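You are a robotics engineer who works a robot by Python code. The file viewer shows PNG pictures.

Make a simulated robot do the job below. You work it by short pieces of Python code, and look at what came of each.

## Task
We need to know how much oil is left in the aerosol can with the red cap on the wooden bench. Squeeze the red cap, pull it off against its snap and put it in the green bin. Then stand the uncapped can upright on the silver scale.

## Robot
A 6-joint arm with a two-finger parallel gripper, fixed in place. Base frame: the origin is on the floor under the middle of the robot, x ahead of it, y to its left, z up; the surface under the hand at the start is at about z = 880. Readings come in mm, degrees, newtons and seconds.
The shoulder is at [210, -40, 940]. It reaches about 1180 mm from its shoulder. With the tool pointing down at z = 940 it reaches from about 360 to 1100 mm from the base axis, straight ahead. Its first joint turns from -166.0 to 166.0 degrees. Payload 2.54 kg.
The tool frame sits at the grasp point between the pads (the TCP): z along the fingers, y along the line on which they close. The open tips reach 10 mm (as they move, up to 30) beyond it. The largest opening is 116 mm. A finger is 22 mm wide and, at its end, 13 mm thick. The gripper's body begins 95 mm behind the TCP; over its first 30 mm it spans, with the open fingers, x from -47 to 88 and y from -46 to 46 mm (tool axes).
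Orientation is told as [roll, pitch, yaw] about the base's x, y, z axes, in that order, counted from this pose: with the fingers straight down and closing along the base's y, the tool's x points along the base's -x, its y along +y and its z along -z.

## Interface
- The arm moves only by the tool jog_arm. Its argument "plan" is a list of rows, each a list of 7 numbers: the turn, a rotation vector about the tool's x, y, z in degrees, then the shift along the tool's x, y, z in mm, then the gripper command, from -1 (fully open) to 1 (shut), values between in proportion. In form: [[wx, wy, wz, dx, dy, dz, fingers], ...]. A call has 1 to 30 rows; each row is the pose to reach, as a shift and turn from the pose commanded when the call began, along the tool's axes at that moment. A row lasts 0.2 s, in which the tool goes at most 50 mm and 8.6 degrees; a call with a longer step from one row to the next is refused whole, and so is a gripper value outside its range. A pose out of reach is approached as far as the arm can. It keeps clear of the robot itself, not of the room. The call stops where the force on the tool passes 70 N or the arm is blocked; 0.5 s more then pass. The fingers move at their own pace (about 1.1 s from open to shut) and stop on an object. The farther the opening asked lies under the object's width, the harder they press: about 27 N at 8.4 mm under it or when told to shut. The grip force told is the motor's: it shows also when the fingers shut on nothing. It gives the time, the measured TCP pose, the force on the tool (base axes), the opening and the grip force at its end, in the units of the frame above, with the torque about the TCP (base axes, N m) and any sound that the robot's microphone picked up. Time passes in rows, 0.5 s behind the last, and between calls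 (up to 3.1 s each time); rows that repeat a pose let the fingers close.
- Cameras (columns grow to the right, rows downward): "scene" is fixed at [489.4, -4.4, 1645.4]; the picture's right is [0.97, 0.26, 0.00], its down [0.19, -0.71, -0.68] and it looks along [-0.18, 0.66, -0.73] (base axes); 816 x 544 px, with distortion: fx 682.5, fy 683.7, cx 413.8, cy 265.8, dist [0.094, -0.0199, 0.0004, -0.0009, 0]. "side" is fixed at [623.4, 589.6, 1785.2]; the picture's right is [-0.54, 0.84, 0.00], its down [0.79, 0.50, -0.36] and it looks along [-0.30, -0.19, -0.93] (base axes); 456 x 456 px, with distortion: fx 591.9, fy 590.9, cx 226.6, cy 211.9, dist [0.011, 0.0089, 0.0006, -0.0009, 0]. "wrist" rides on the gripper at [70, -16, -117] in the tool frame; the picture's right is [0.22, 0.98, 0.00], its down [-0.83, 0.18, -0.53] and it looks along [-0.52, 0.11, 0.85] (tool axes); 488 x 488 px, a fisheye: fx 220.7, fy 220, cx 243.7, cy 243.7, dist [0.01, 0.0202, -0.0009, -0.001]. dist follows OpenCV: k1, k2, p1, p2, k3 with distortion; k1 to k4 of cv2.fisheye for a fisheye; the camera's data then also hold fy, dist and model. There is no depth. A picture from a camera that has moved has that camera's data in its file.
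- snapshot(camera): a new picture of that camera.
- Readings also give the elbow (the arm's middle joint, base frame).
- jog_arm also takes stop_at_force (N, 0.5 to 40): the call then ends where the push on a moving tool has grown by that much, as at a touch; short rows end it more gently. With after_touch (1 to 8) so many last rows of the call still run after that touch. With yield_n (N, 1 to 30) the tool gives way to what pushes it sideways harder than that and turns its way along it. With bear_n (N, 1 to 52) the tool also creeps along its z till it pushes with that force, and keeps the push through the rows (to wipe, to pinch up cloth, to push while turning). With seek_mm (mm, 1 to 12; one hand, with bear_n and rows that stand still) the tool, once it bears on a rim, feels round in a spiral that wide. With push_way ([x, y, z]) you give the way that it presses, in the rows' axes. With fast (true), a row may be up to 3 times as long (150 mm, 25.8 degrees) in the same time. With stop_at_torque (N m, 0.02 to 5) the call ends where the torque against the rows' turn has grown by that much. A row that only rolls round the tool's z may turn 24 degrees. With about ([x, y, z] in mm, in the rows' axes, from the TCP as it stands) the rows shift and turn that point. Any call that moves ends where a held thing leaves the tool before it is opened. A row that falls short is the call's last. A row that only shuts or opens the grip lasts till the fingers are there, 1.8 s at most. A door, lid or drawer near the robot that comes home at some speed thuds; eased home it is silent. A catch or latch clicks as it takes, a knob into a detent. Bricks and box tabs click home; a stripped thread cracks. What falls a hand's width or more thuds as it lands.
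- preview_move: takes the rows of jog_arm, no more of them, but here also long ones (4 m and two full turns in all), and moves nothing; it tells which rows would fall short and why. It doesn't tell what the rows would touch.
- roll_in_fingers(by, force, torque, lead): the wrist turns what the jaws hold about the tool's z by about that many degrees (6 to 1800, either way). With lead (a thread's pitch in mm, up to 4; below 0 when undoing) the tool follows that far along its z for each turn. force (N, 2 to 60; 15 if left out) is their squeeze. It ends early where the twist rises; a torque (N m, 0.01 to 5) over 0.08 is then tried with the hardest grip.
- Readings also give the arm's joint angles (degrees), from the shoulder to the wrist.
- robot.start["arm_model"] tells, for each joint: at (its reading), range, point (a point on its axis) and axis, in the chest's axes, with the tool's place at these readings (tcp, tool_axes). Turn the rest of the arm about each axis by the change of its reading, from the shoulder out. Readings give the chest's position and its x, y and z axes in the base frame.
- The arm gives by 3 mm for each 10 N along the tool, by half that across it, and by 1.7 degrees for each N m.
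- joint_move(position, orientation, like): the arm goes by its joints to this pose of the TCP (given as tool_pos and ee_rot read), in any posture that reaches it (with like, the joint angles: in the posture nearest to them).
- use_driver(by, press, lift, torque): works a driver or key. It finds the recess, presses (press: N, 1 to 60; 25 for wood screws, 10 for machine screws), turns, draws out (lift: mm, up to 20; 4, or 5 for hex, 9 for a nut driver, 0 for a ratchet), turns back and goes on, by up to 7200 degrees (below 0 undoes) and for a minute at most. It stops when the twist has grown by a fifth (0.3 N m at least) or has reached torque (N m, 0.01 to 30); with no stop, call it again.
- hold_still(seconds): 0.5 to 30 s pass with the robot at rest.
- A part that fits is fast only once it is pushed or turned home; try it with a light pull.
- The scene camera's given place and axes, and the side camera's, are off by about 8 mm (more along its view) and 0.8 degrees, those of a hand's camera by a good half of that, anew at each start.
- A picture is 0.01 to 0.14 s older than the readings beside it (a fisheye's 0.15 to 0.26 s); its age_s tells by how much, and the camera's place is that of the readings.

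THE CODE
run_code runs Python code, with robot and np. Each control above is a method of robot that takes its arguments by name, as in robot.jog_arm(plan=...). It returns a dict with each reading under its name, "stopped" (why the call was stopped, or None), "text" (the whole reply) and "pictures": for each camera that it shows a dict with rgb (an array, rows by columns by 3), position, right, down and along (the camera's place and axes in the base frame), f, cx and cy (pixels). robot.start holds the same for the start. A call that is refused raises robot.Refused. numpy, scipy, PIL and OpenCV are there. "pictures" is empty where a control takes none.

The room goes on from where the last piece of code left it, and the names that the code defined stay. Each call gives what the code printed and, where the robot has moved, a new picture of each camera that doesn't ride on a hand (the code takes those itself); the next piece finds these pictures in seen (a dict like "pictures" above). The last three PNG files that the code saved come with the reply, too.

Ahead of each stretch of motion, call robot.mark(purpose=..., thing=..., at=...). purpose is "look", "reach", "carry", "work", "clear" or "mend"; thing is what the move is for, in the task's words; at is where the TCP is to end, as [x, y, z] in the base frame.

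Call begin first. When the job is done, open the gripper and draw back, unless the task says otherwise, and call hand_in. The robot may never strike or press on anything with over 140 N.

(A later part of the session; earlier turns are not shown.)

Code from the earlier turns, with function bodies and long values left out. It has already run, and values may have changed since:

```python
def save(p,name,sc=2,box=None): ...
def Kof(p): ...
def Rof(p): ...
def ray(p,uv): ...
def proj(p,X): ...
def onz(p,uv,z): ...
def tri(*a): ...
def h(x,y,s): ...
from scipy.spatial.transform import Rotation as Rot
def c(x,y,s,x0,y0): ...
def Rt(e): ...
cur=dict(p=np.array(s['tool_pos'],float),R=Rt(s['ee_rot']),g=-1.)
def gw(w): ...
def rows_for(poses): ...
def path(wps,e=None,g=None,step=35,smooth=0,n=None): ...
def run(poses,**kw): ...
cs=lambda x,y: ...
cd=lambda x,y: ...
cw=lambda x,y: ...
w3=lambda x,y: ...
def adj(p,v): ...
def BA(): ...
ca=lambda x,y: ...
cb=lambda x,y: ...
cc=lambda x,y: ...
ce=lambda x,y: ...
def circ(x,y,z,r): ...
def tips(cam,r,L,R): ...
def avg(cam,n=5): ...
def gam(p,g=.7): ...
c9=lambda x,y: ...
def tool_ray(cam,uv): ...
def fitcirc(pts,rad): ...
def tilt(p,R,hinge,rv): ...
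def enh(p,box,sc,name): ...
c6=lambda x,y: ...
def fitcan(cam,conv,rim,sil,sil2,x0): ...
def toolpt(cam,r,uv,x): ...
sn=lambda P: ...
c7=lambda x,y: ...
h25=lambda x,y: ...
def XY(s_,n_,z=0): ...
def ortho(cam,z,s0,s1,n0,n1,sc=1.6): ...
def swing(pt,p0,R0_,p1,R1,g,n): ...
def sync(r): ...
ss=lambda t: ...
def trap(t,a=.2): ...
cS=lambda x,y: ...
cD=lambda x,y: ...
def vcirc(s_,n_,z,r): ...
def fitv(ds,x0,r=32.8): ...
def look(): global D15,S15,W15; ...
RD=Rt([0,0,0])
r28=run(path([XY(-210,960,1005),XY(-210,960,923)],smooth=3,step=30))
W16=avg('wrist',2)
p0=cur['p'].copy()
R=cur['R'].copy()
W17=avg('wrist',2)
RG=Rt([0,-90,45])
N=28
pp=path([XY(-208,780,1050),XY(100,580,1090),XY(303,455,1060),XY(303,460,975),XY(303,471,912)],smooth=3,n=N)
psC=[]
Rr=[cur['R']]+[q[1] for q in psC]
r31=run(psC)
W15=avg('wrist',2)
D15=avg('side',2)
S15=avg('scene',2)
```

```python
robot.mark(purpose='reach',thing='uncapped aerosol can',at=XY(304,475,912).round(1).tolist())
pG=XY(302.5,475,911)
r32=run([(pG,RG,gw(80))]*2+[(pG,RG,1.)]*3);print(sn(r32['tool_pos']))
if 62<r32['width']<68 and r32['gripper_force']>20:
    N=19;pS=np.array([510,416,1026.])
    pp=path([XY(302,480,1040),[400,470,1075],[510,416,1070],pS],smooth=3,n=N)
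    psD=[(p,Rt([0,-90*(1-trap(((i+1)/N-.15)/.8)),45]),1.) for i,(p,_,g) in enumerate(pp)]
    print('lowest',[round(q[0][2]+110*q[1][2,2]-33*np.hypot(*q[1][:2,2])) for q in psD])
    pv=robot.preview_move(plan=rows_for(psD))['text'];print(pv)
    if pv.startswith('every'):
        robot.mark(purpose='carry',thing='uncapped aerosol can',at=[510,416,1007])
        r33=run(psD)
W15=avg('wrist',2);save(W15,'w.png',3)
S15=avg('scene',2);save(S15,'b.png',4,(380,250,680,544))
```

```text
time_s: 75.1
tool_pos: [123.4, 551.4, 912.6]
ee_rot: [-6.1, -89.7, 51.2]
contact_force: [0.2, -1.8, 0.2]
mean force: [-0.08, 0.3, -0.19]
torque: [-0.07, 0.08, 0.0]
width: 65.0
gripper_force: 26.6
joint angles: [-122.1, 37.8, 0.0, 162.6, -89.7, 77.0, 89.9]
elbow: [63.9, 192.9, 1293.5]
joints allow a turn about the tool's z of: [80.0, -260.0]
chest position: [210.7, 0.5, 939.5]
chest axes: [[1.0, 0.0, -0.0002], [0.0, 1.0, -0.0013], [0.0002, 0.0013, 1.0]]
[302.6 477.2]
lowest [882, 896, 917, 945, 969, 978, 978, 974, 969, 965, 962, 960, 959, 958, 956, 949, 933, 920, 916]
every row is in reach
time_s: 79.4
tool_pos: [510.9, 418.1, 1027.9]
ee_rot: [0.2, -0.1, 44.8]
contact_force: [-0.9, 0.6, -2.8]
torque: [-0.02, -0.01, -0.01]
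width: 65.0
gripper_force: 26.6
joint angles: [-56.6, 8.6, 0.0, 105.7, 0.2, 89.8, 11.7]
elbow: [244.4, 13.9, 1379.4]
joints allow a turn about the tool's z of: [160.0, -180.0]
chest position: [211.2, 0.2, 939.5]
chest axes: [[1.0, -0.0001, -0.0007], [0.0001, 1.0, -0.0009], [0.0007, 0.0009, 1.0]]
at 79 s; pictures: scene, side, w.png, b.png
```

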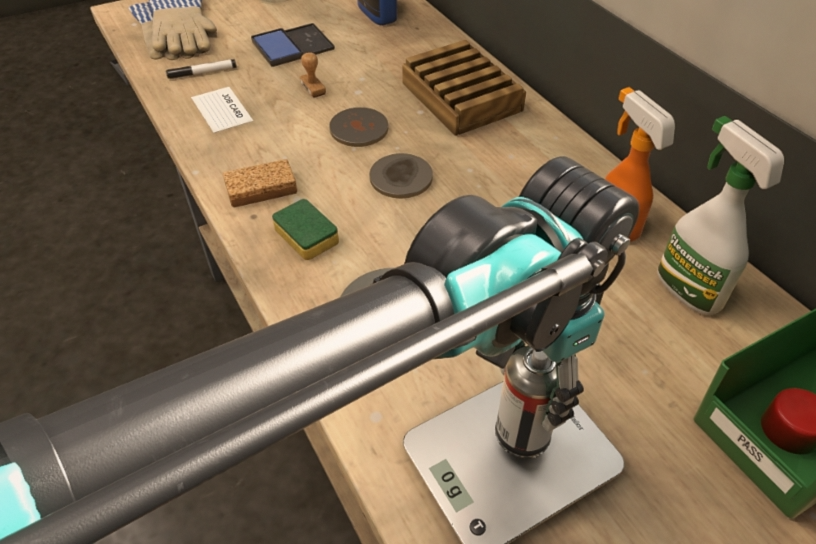

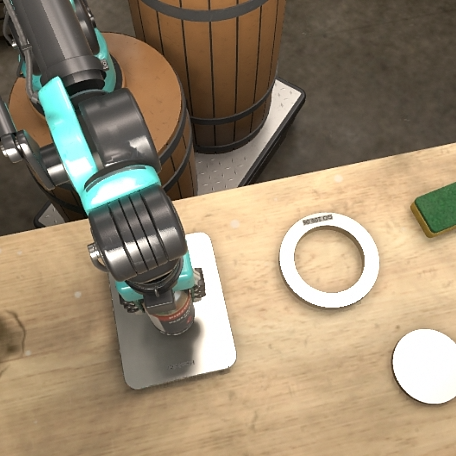

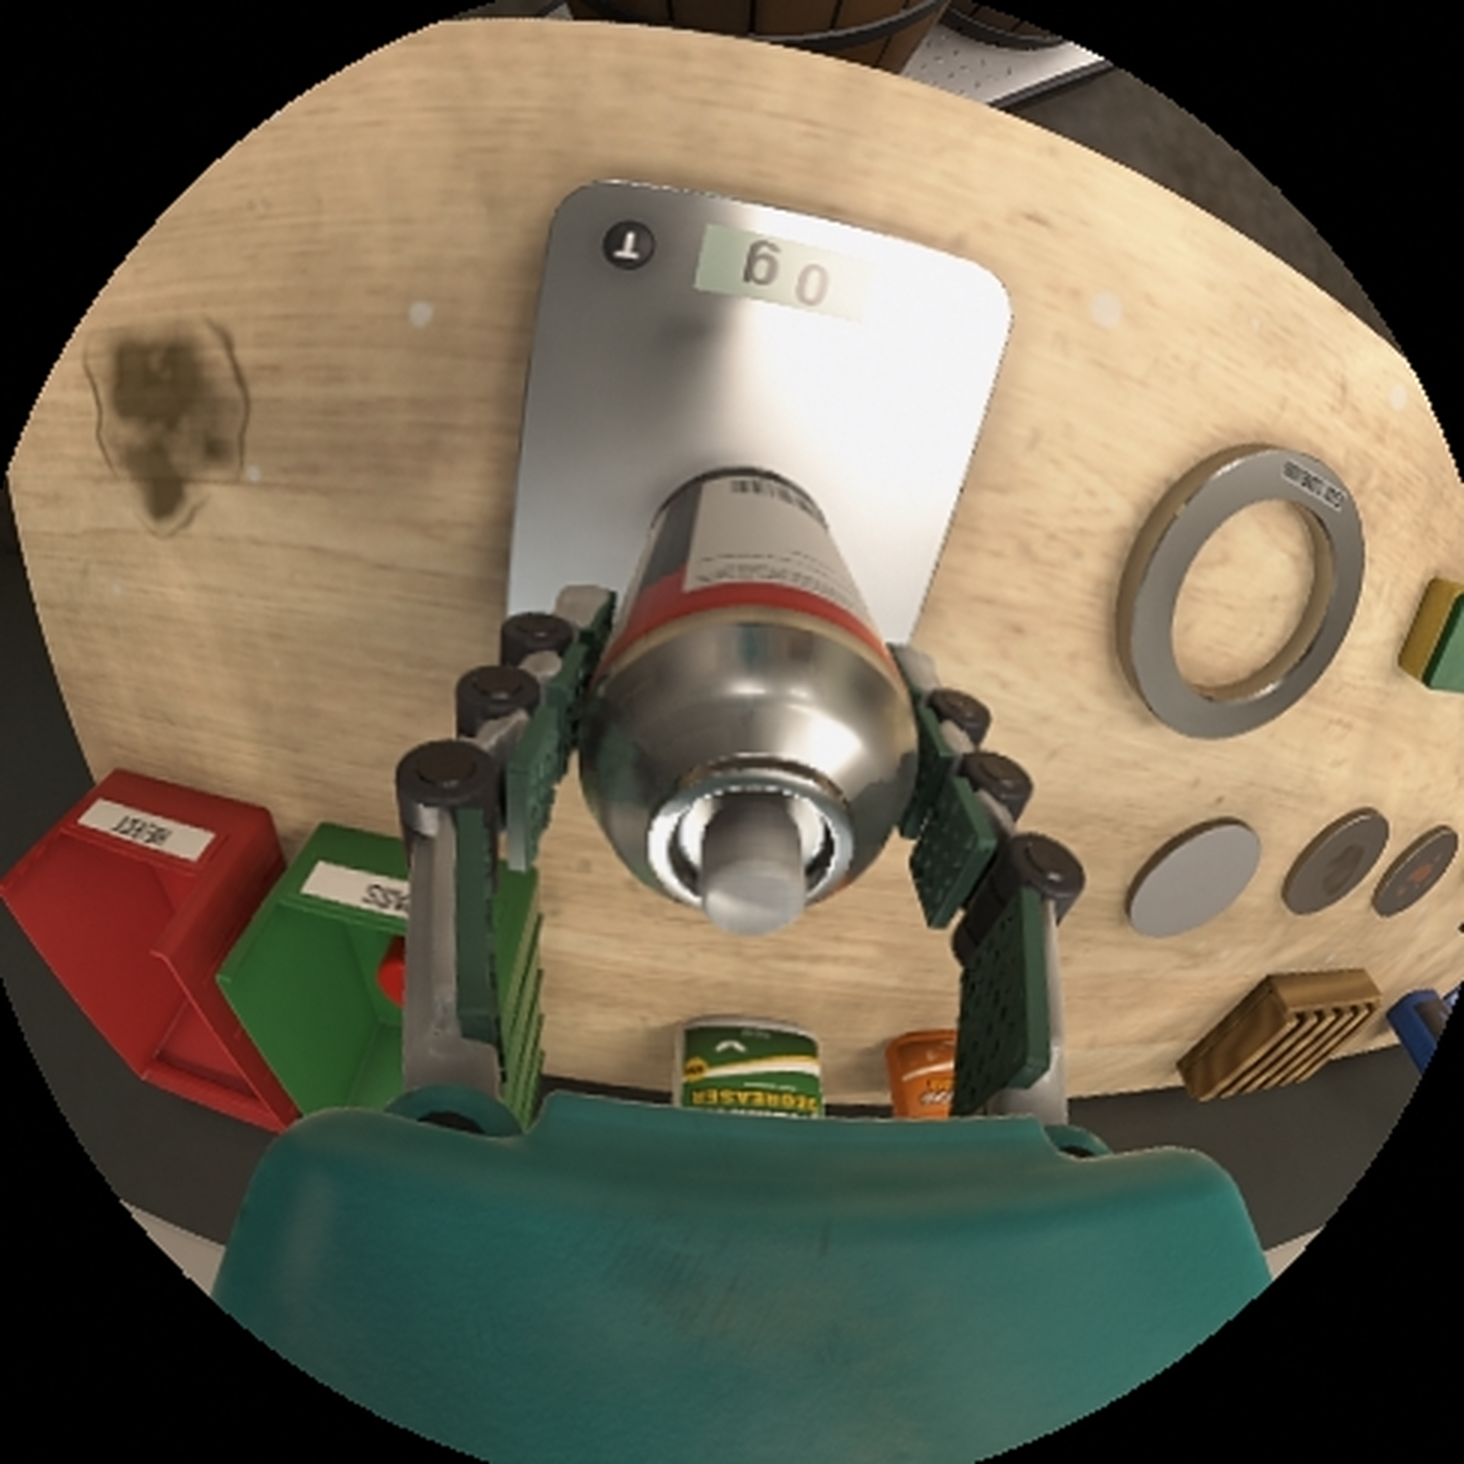

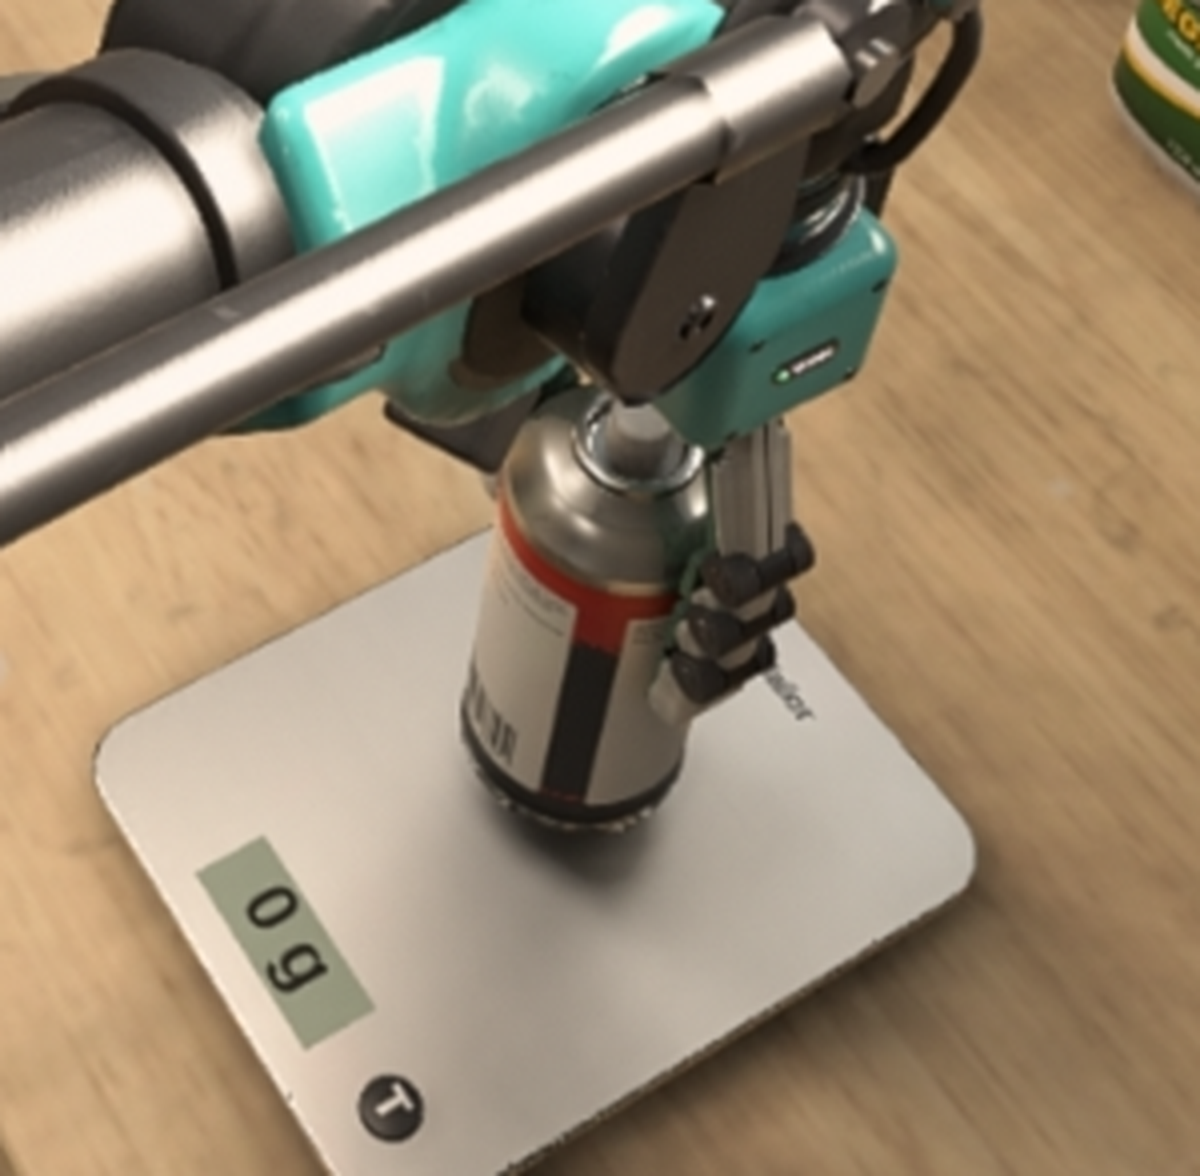

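```python
robot.mark(purpose='carry',thing='uncapped aerosol can',at=[510,416,1005])
R=cur['R'].copy()
r34=run([(np.array([509,414.5,z]),R,1.) for z in (1021,1016,1011,1007.5,1005,1003,1001,999)],stop_at_force=3)
```

```text
time_s: 81.3
tool_pos: [509.9, 414.7, 1005.6]
ee_rot: [0.2, -0.1, 44.8]
contact_force: [-1.1, -0.3, -2.6]
torque: [0.03, 0.01, 0.01]
width: 65.0
gripper_force: 26.7
joint angles: [-56.5, 9.0, 0.0, 108.9, 0.2, 89.8, 11.7]
elbow: [248.9, 20.5, 1381.6]
joints allow a turn about the tool's z of: [160.0, -180.0]
chest position: [211.1, 0.2, 939.5]
chest axes: [[1.0, 0.0, -0.0007], [0.0, 1.0, -0.0009], [0.0007, 0.0009, 1.0]]
stopped in row 7: the force on the tool changed by as much as was asked; the commanded pose now lies on the row's line, as far along as the tool got
at 81 s; pictures: scene, side
```

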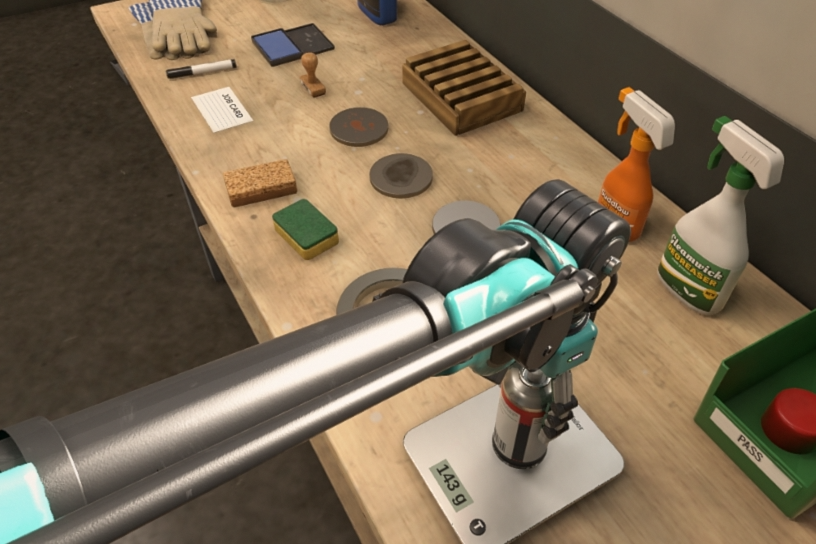

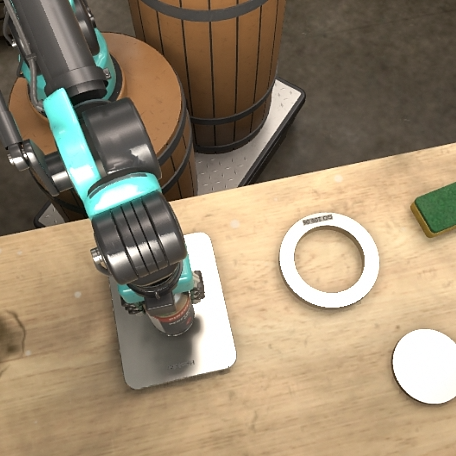

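```python
robot.mark(purpose='clear',thing='uncapped aerosol can',at=[510,415,1165])
p0=cur['p'].copy();R=cur['R'].copy()
r35=run([(p0,R,-1.)]+[(p0+[0,0,z],R,-1.) for z in (12,42,82,120,148,160)])
W15=avg('wrist',2);save(W15,'w.png',2.5)
S15=avg('scene',2);save(S15,'b.png',3,(380,250,816,544))
```

```text
time_s: 84.0
tool_pos: [511.2, 415.1, 1165.1]
ee_rot: [0.1, 0.3, 44.9]
contact_force: [-0.2, -0.3, 0.7]
torque: [-0.01, 0.0, 0.04]
width: 116.2
gripper_force: 0.0
joint angles: [-56.6, 6.7, 0.0, 85.7, 0.1, 90.2, 11.7]
elbow: [242.7, 1.4, 1382.0]
joints allow a turn about the tool's z of: [160.0, -180.0]
chest position: [211.1, 0.1, 939.5]
chest axes: [[1.0, 0.0, -0.0007], [0.0, 1.0, -0.0009], [0.0007, 0.0009, 1.0]]
at 84 s; pictures: scene, side, w.png, b.png
```

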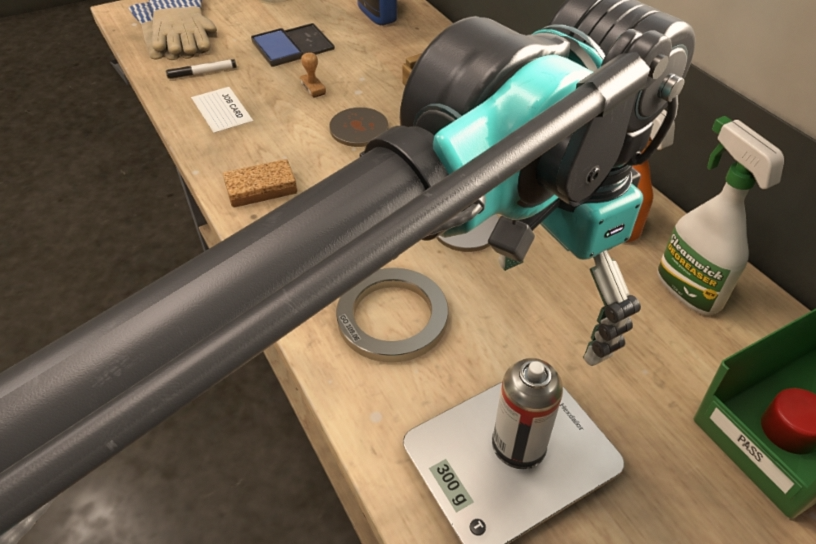

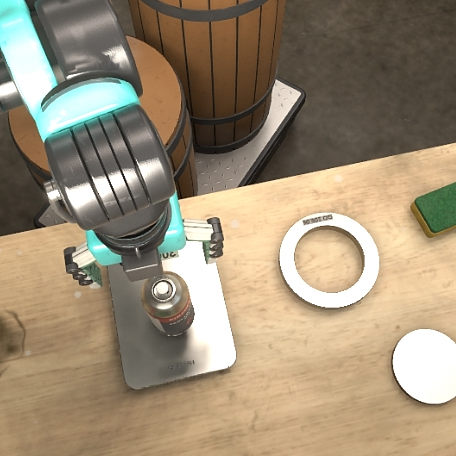

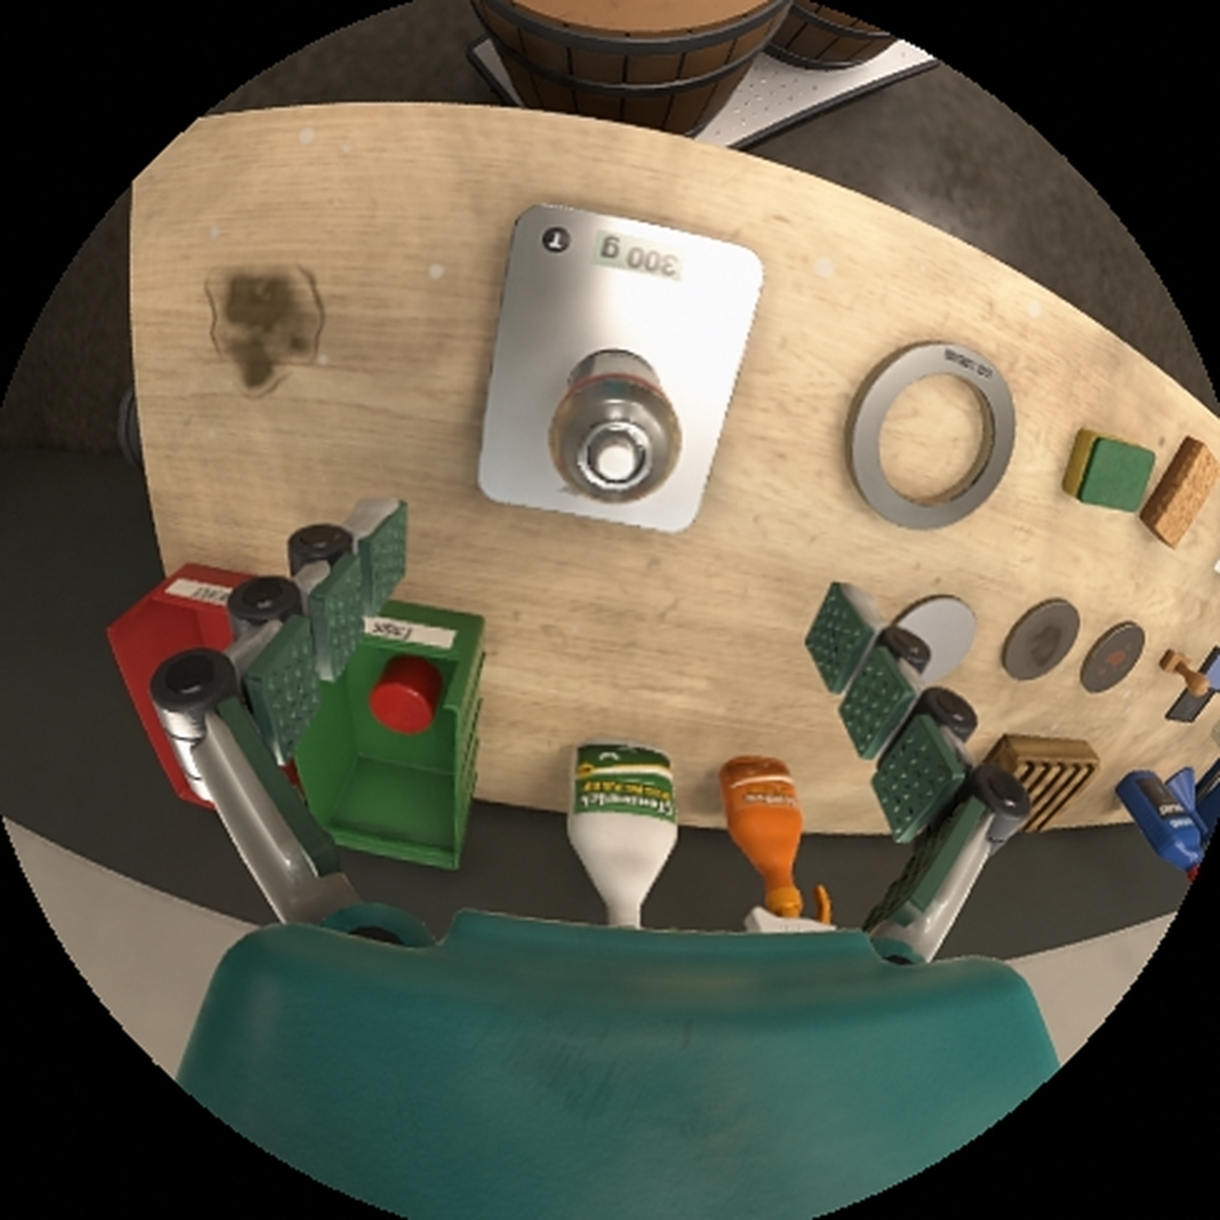

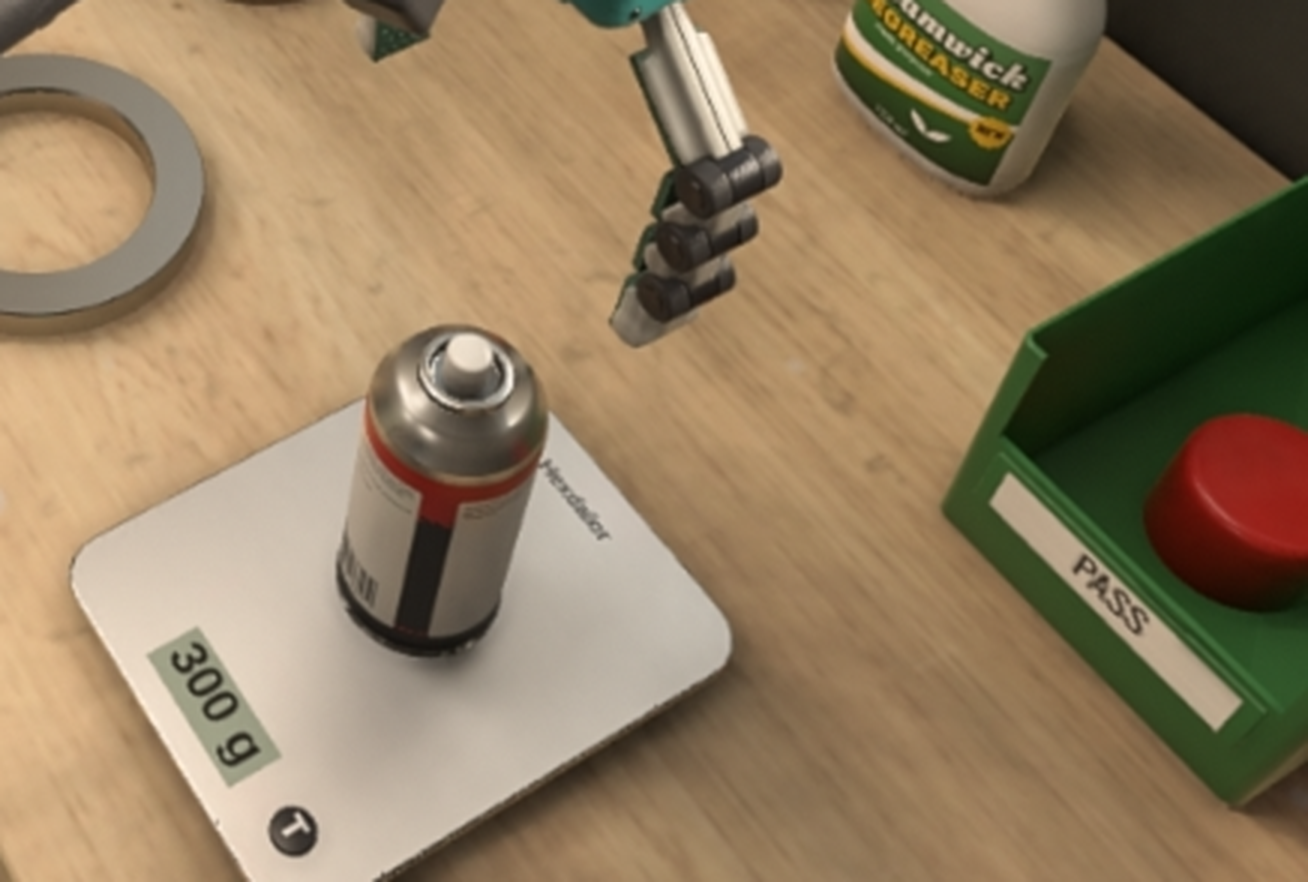

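Request:
hand_in()

```text
Handed in.
```

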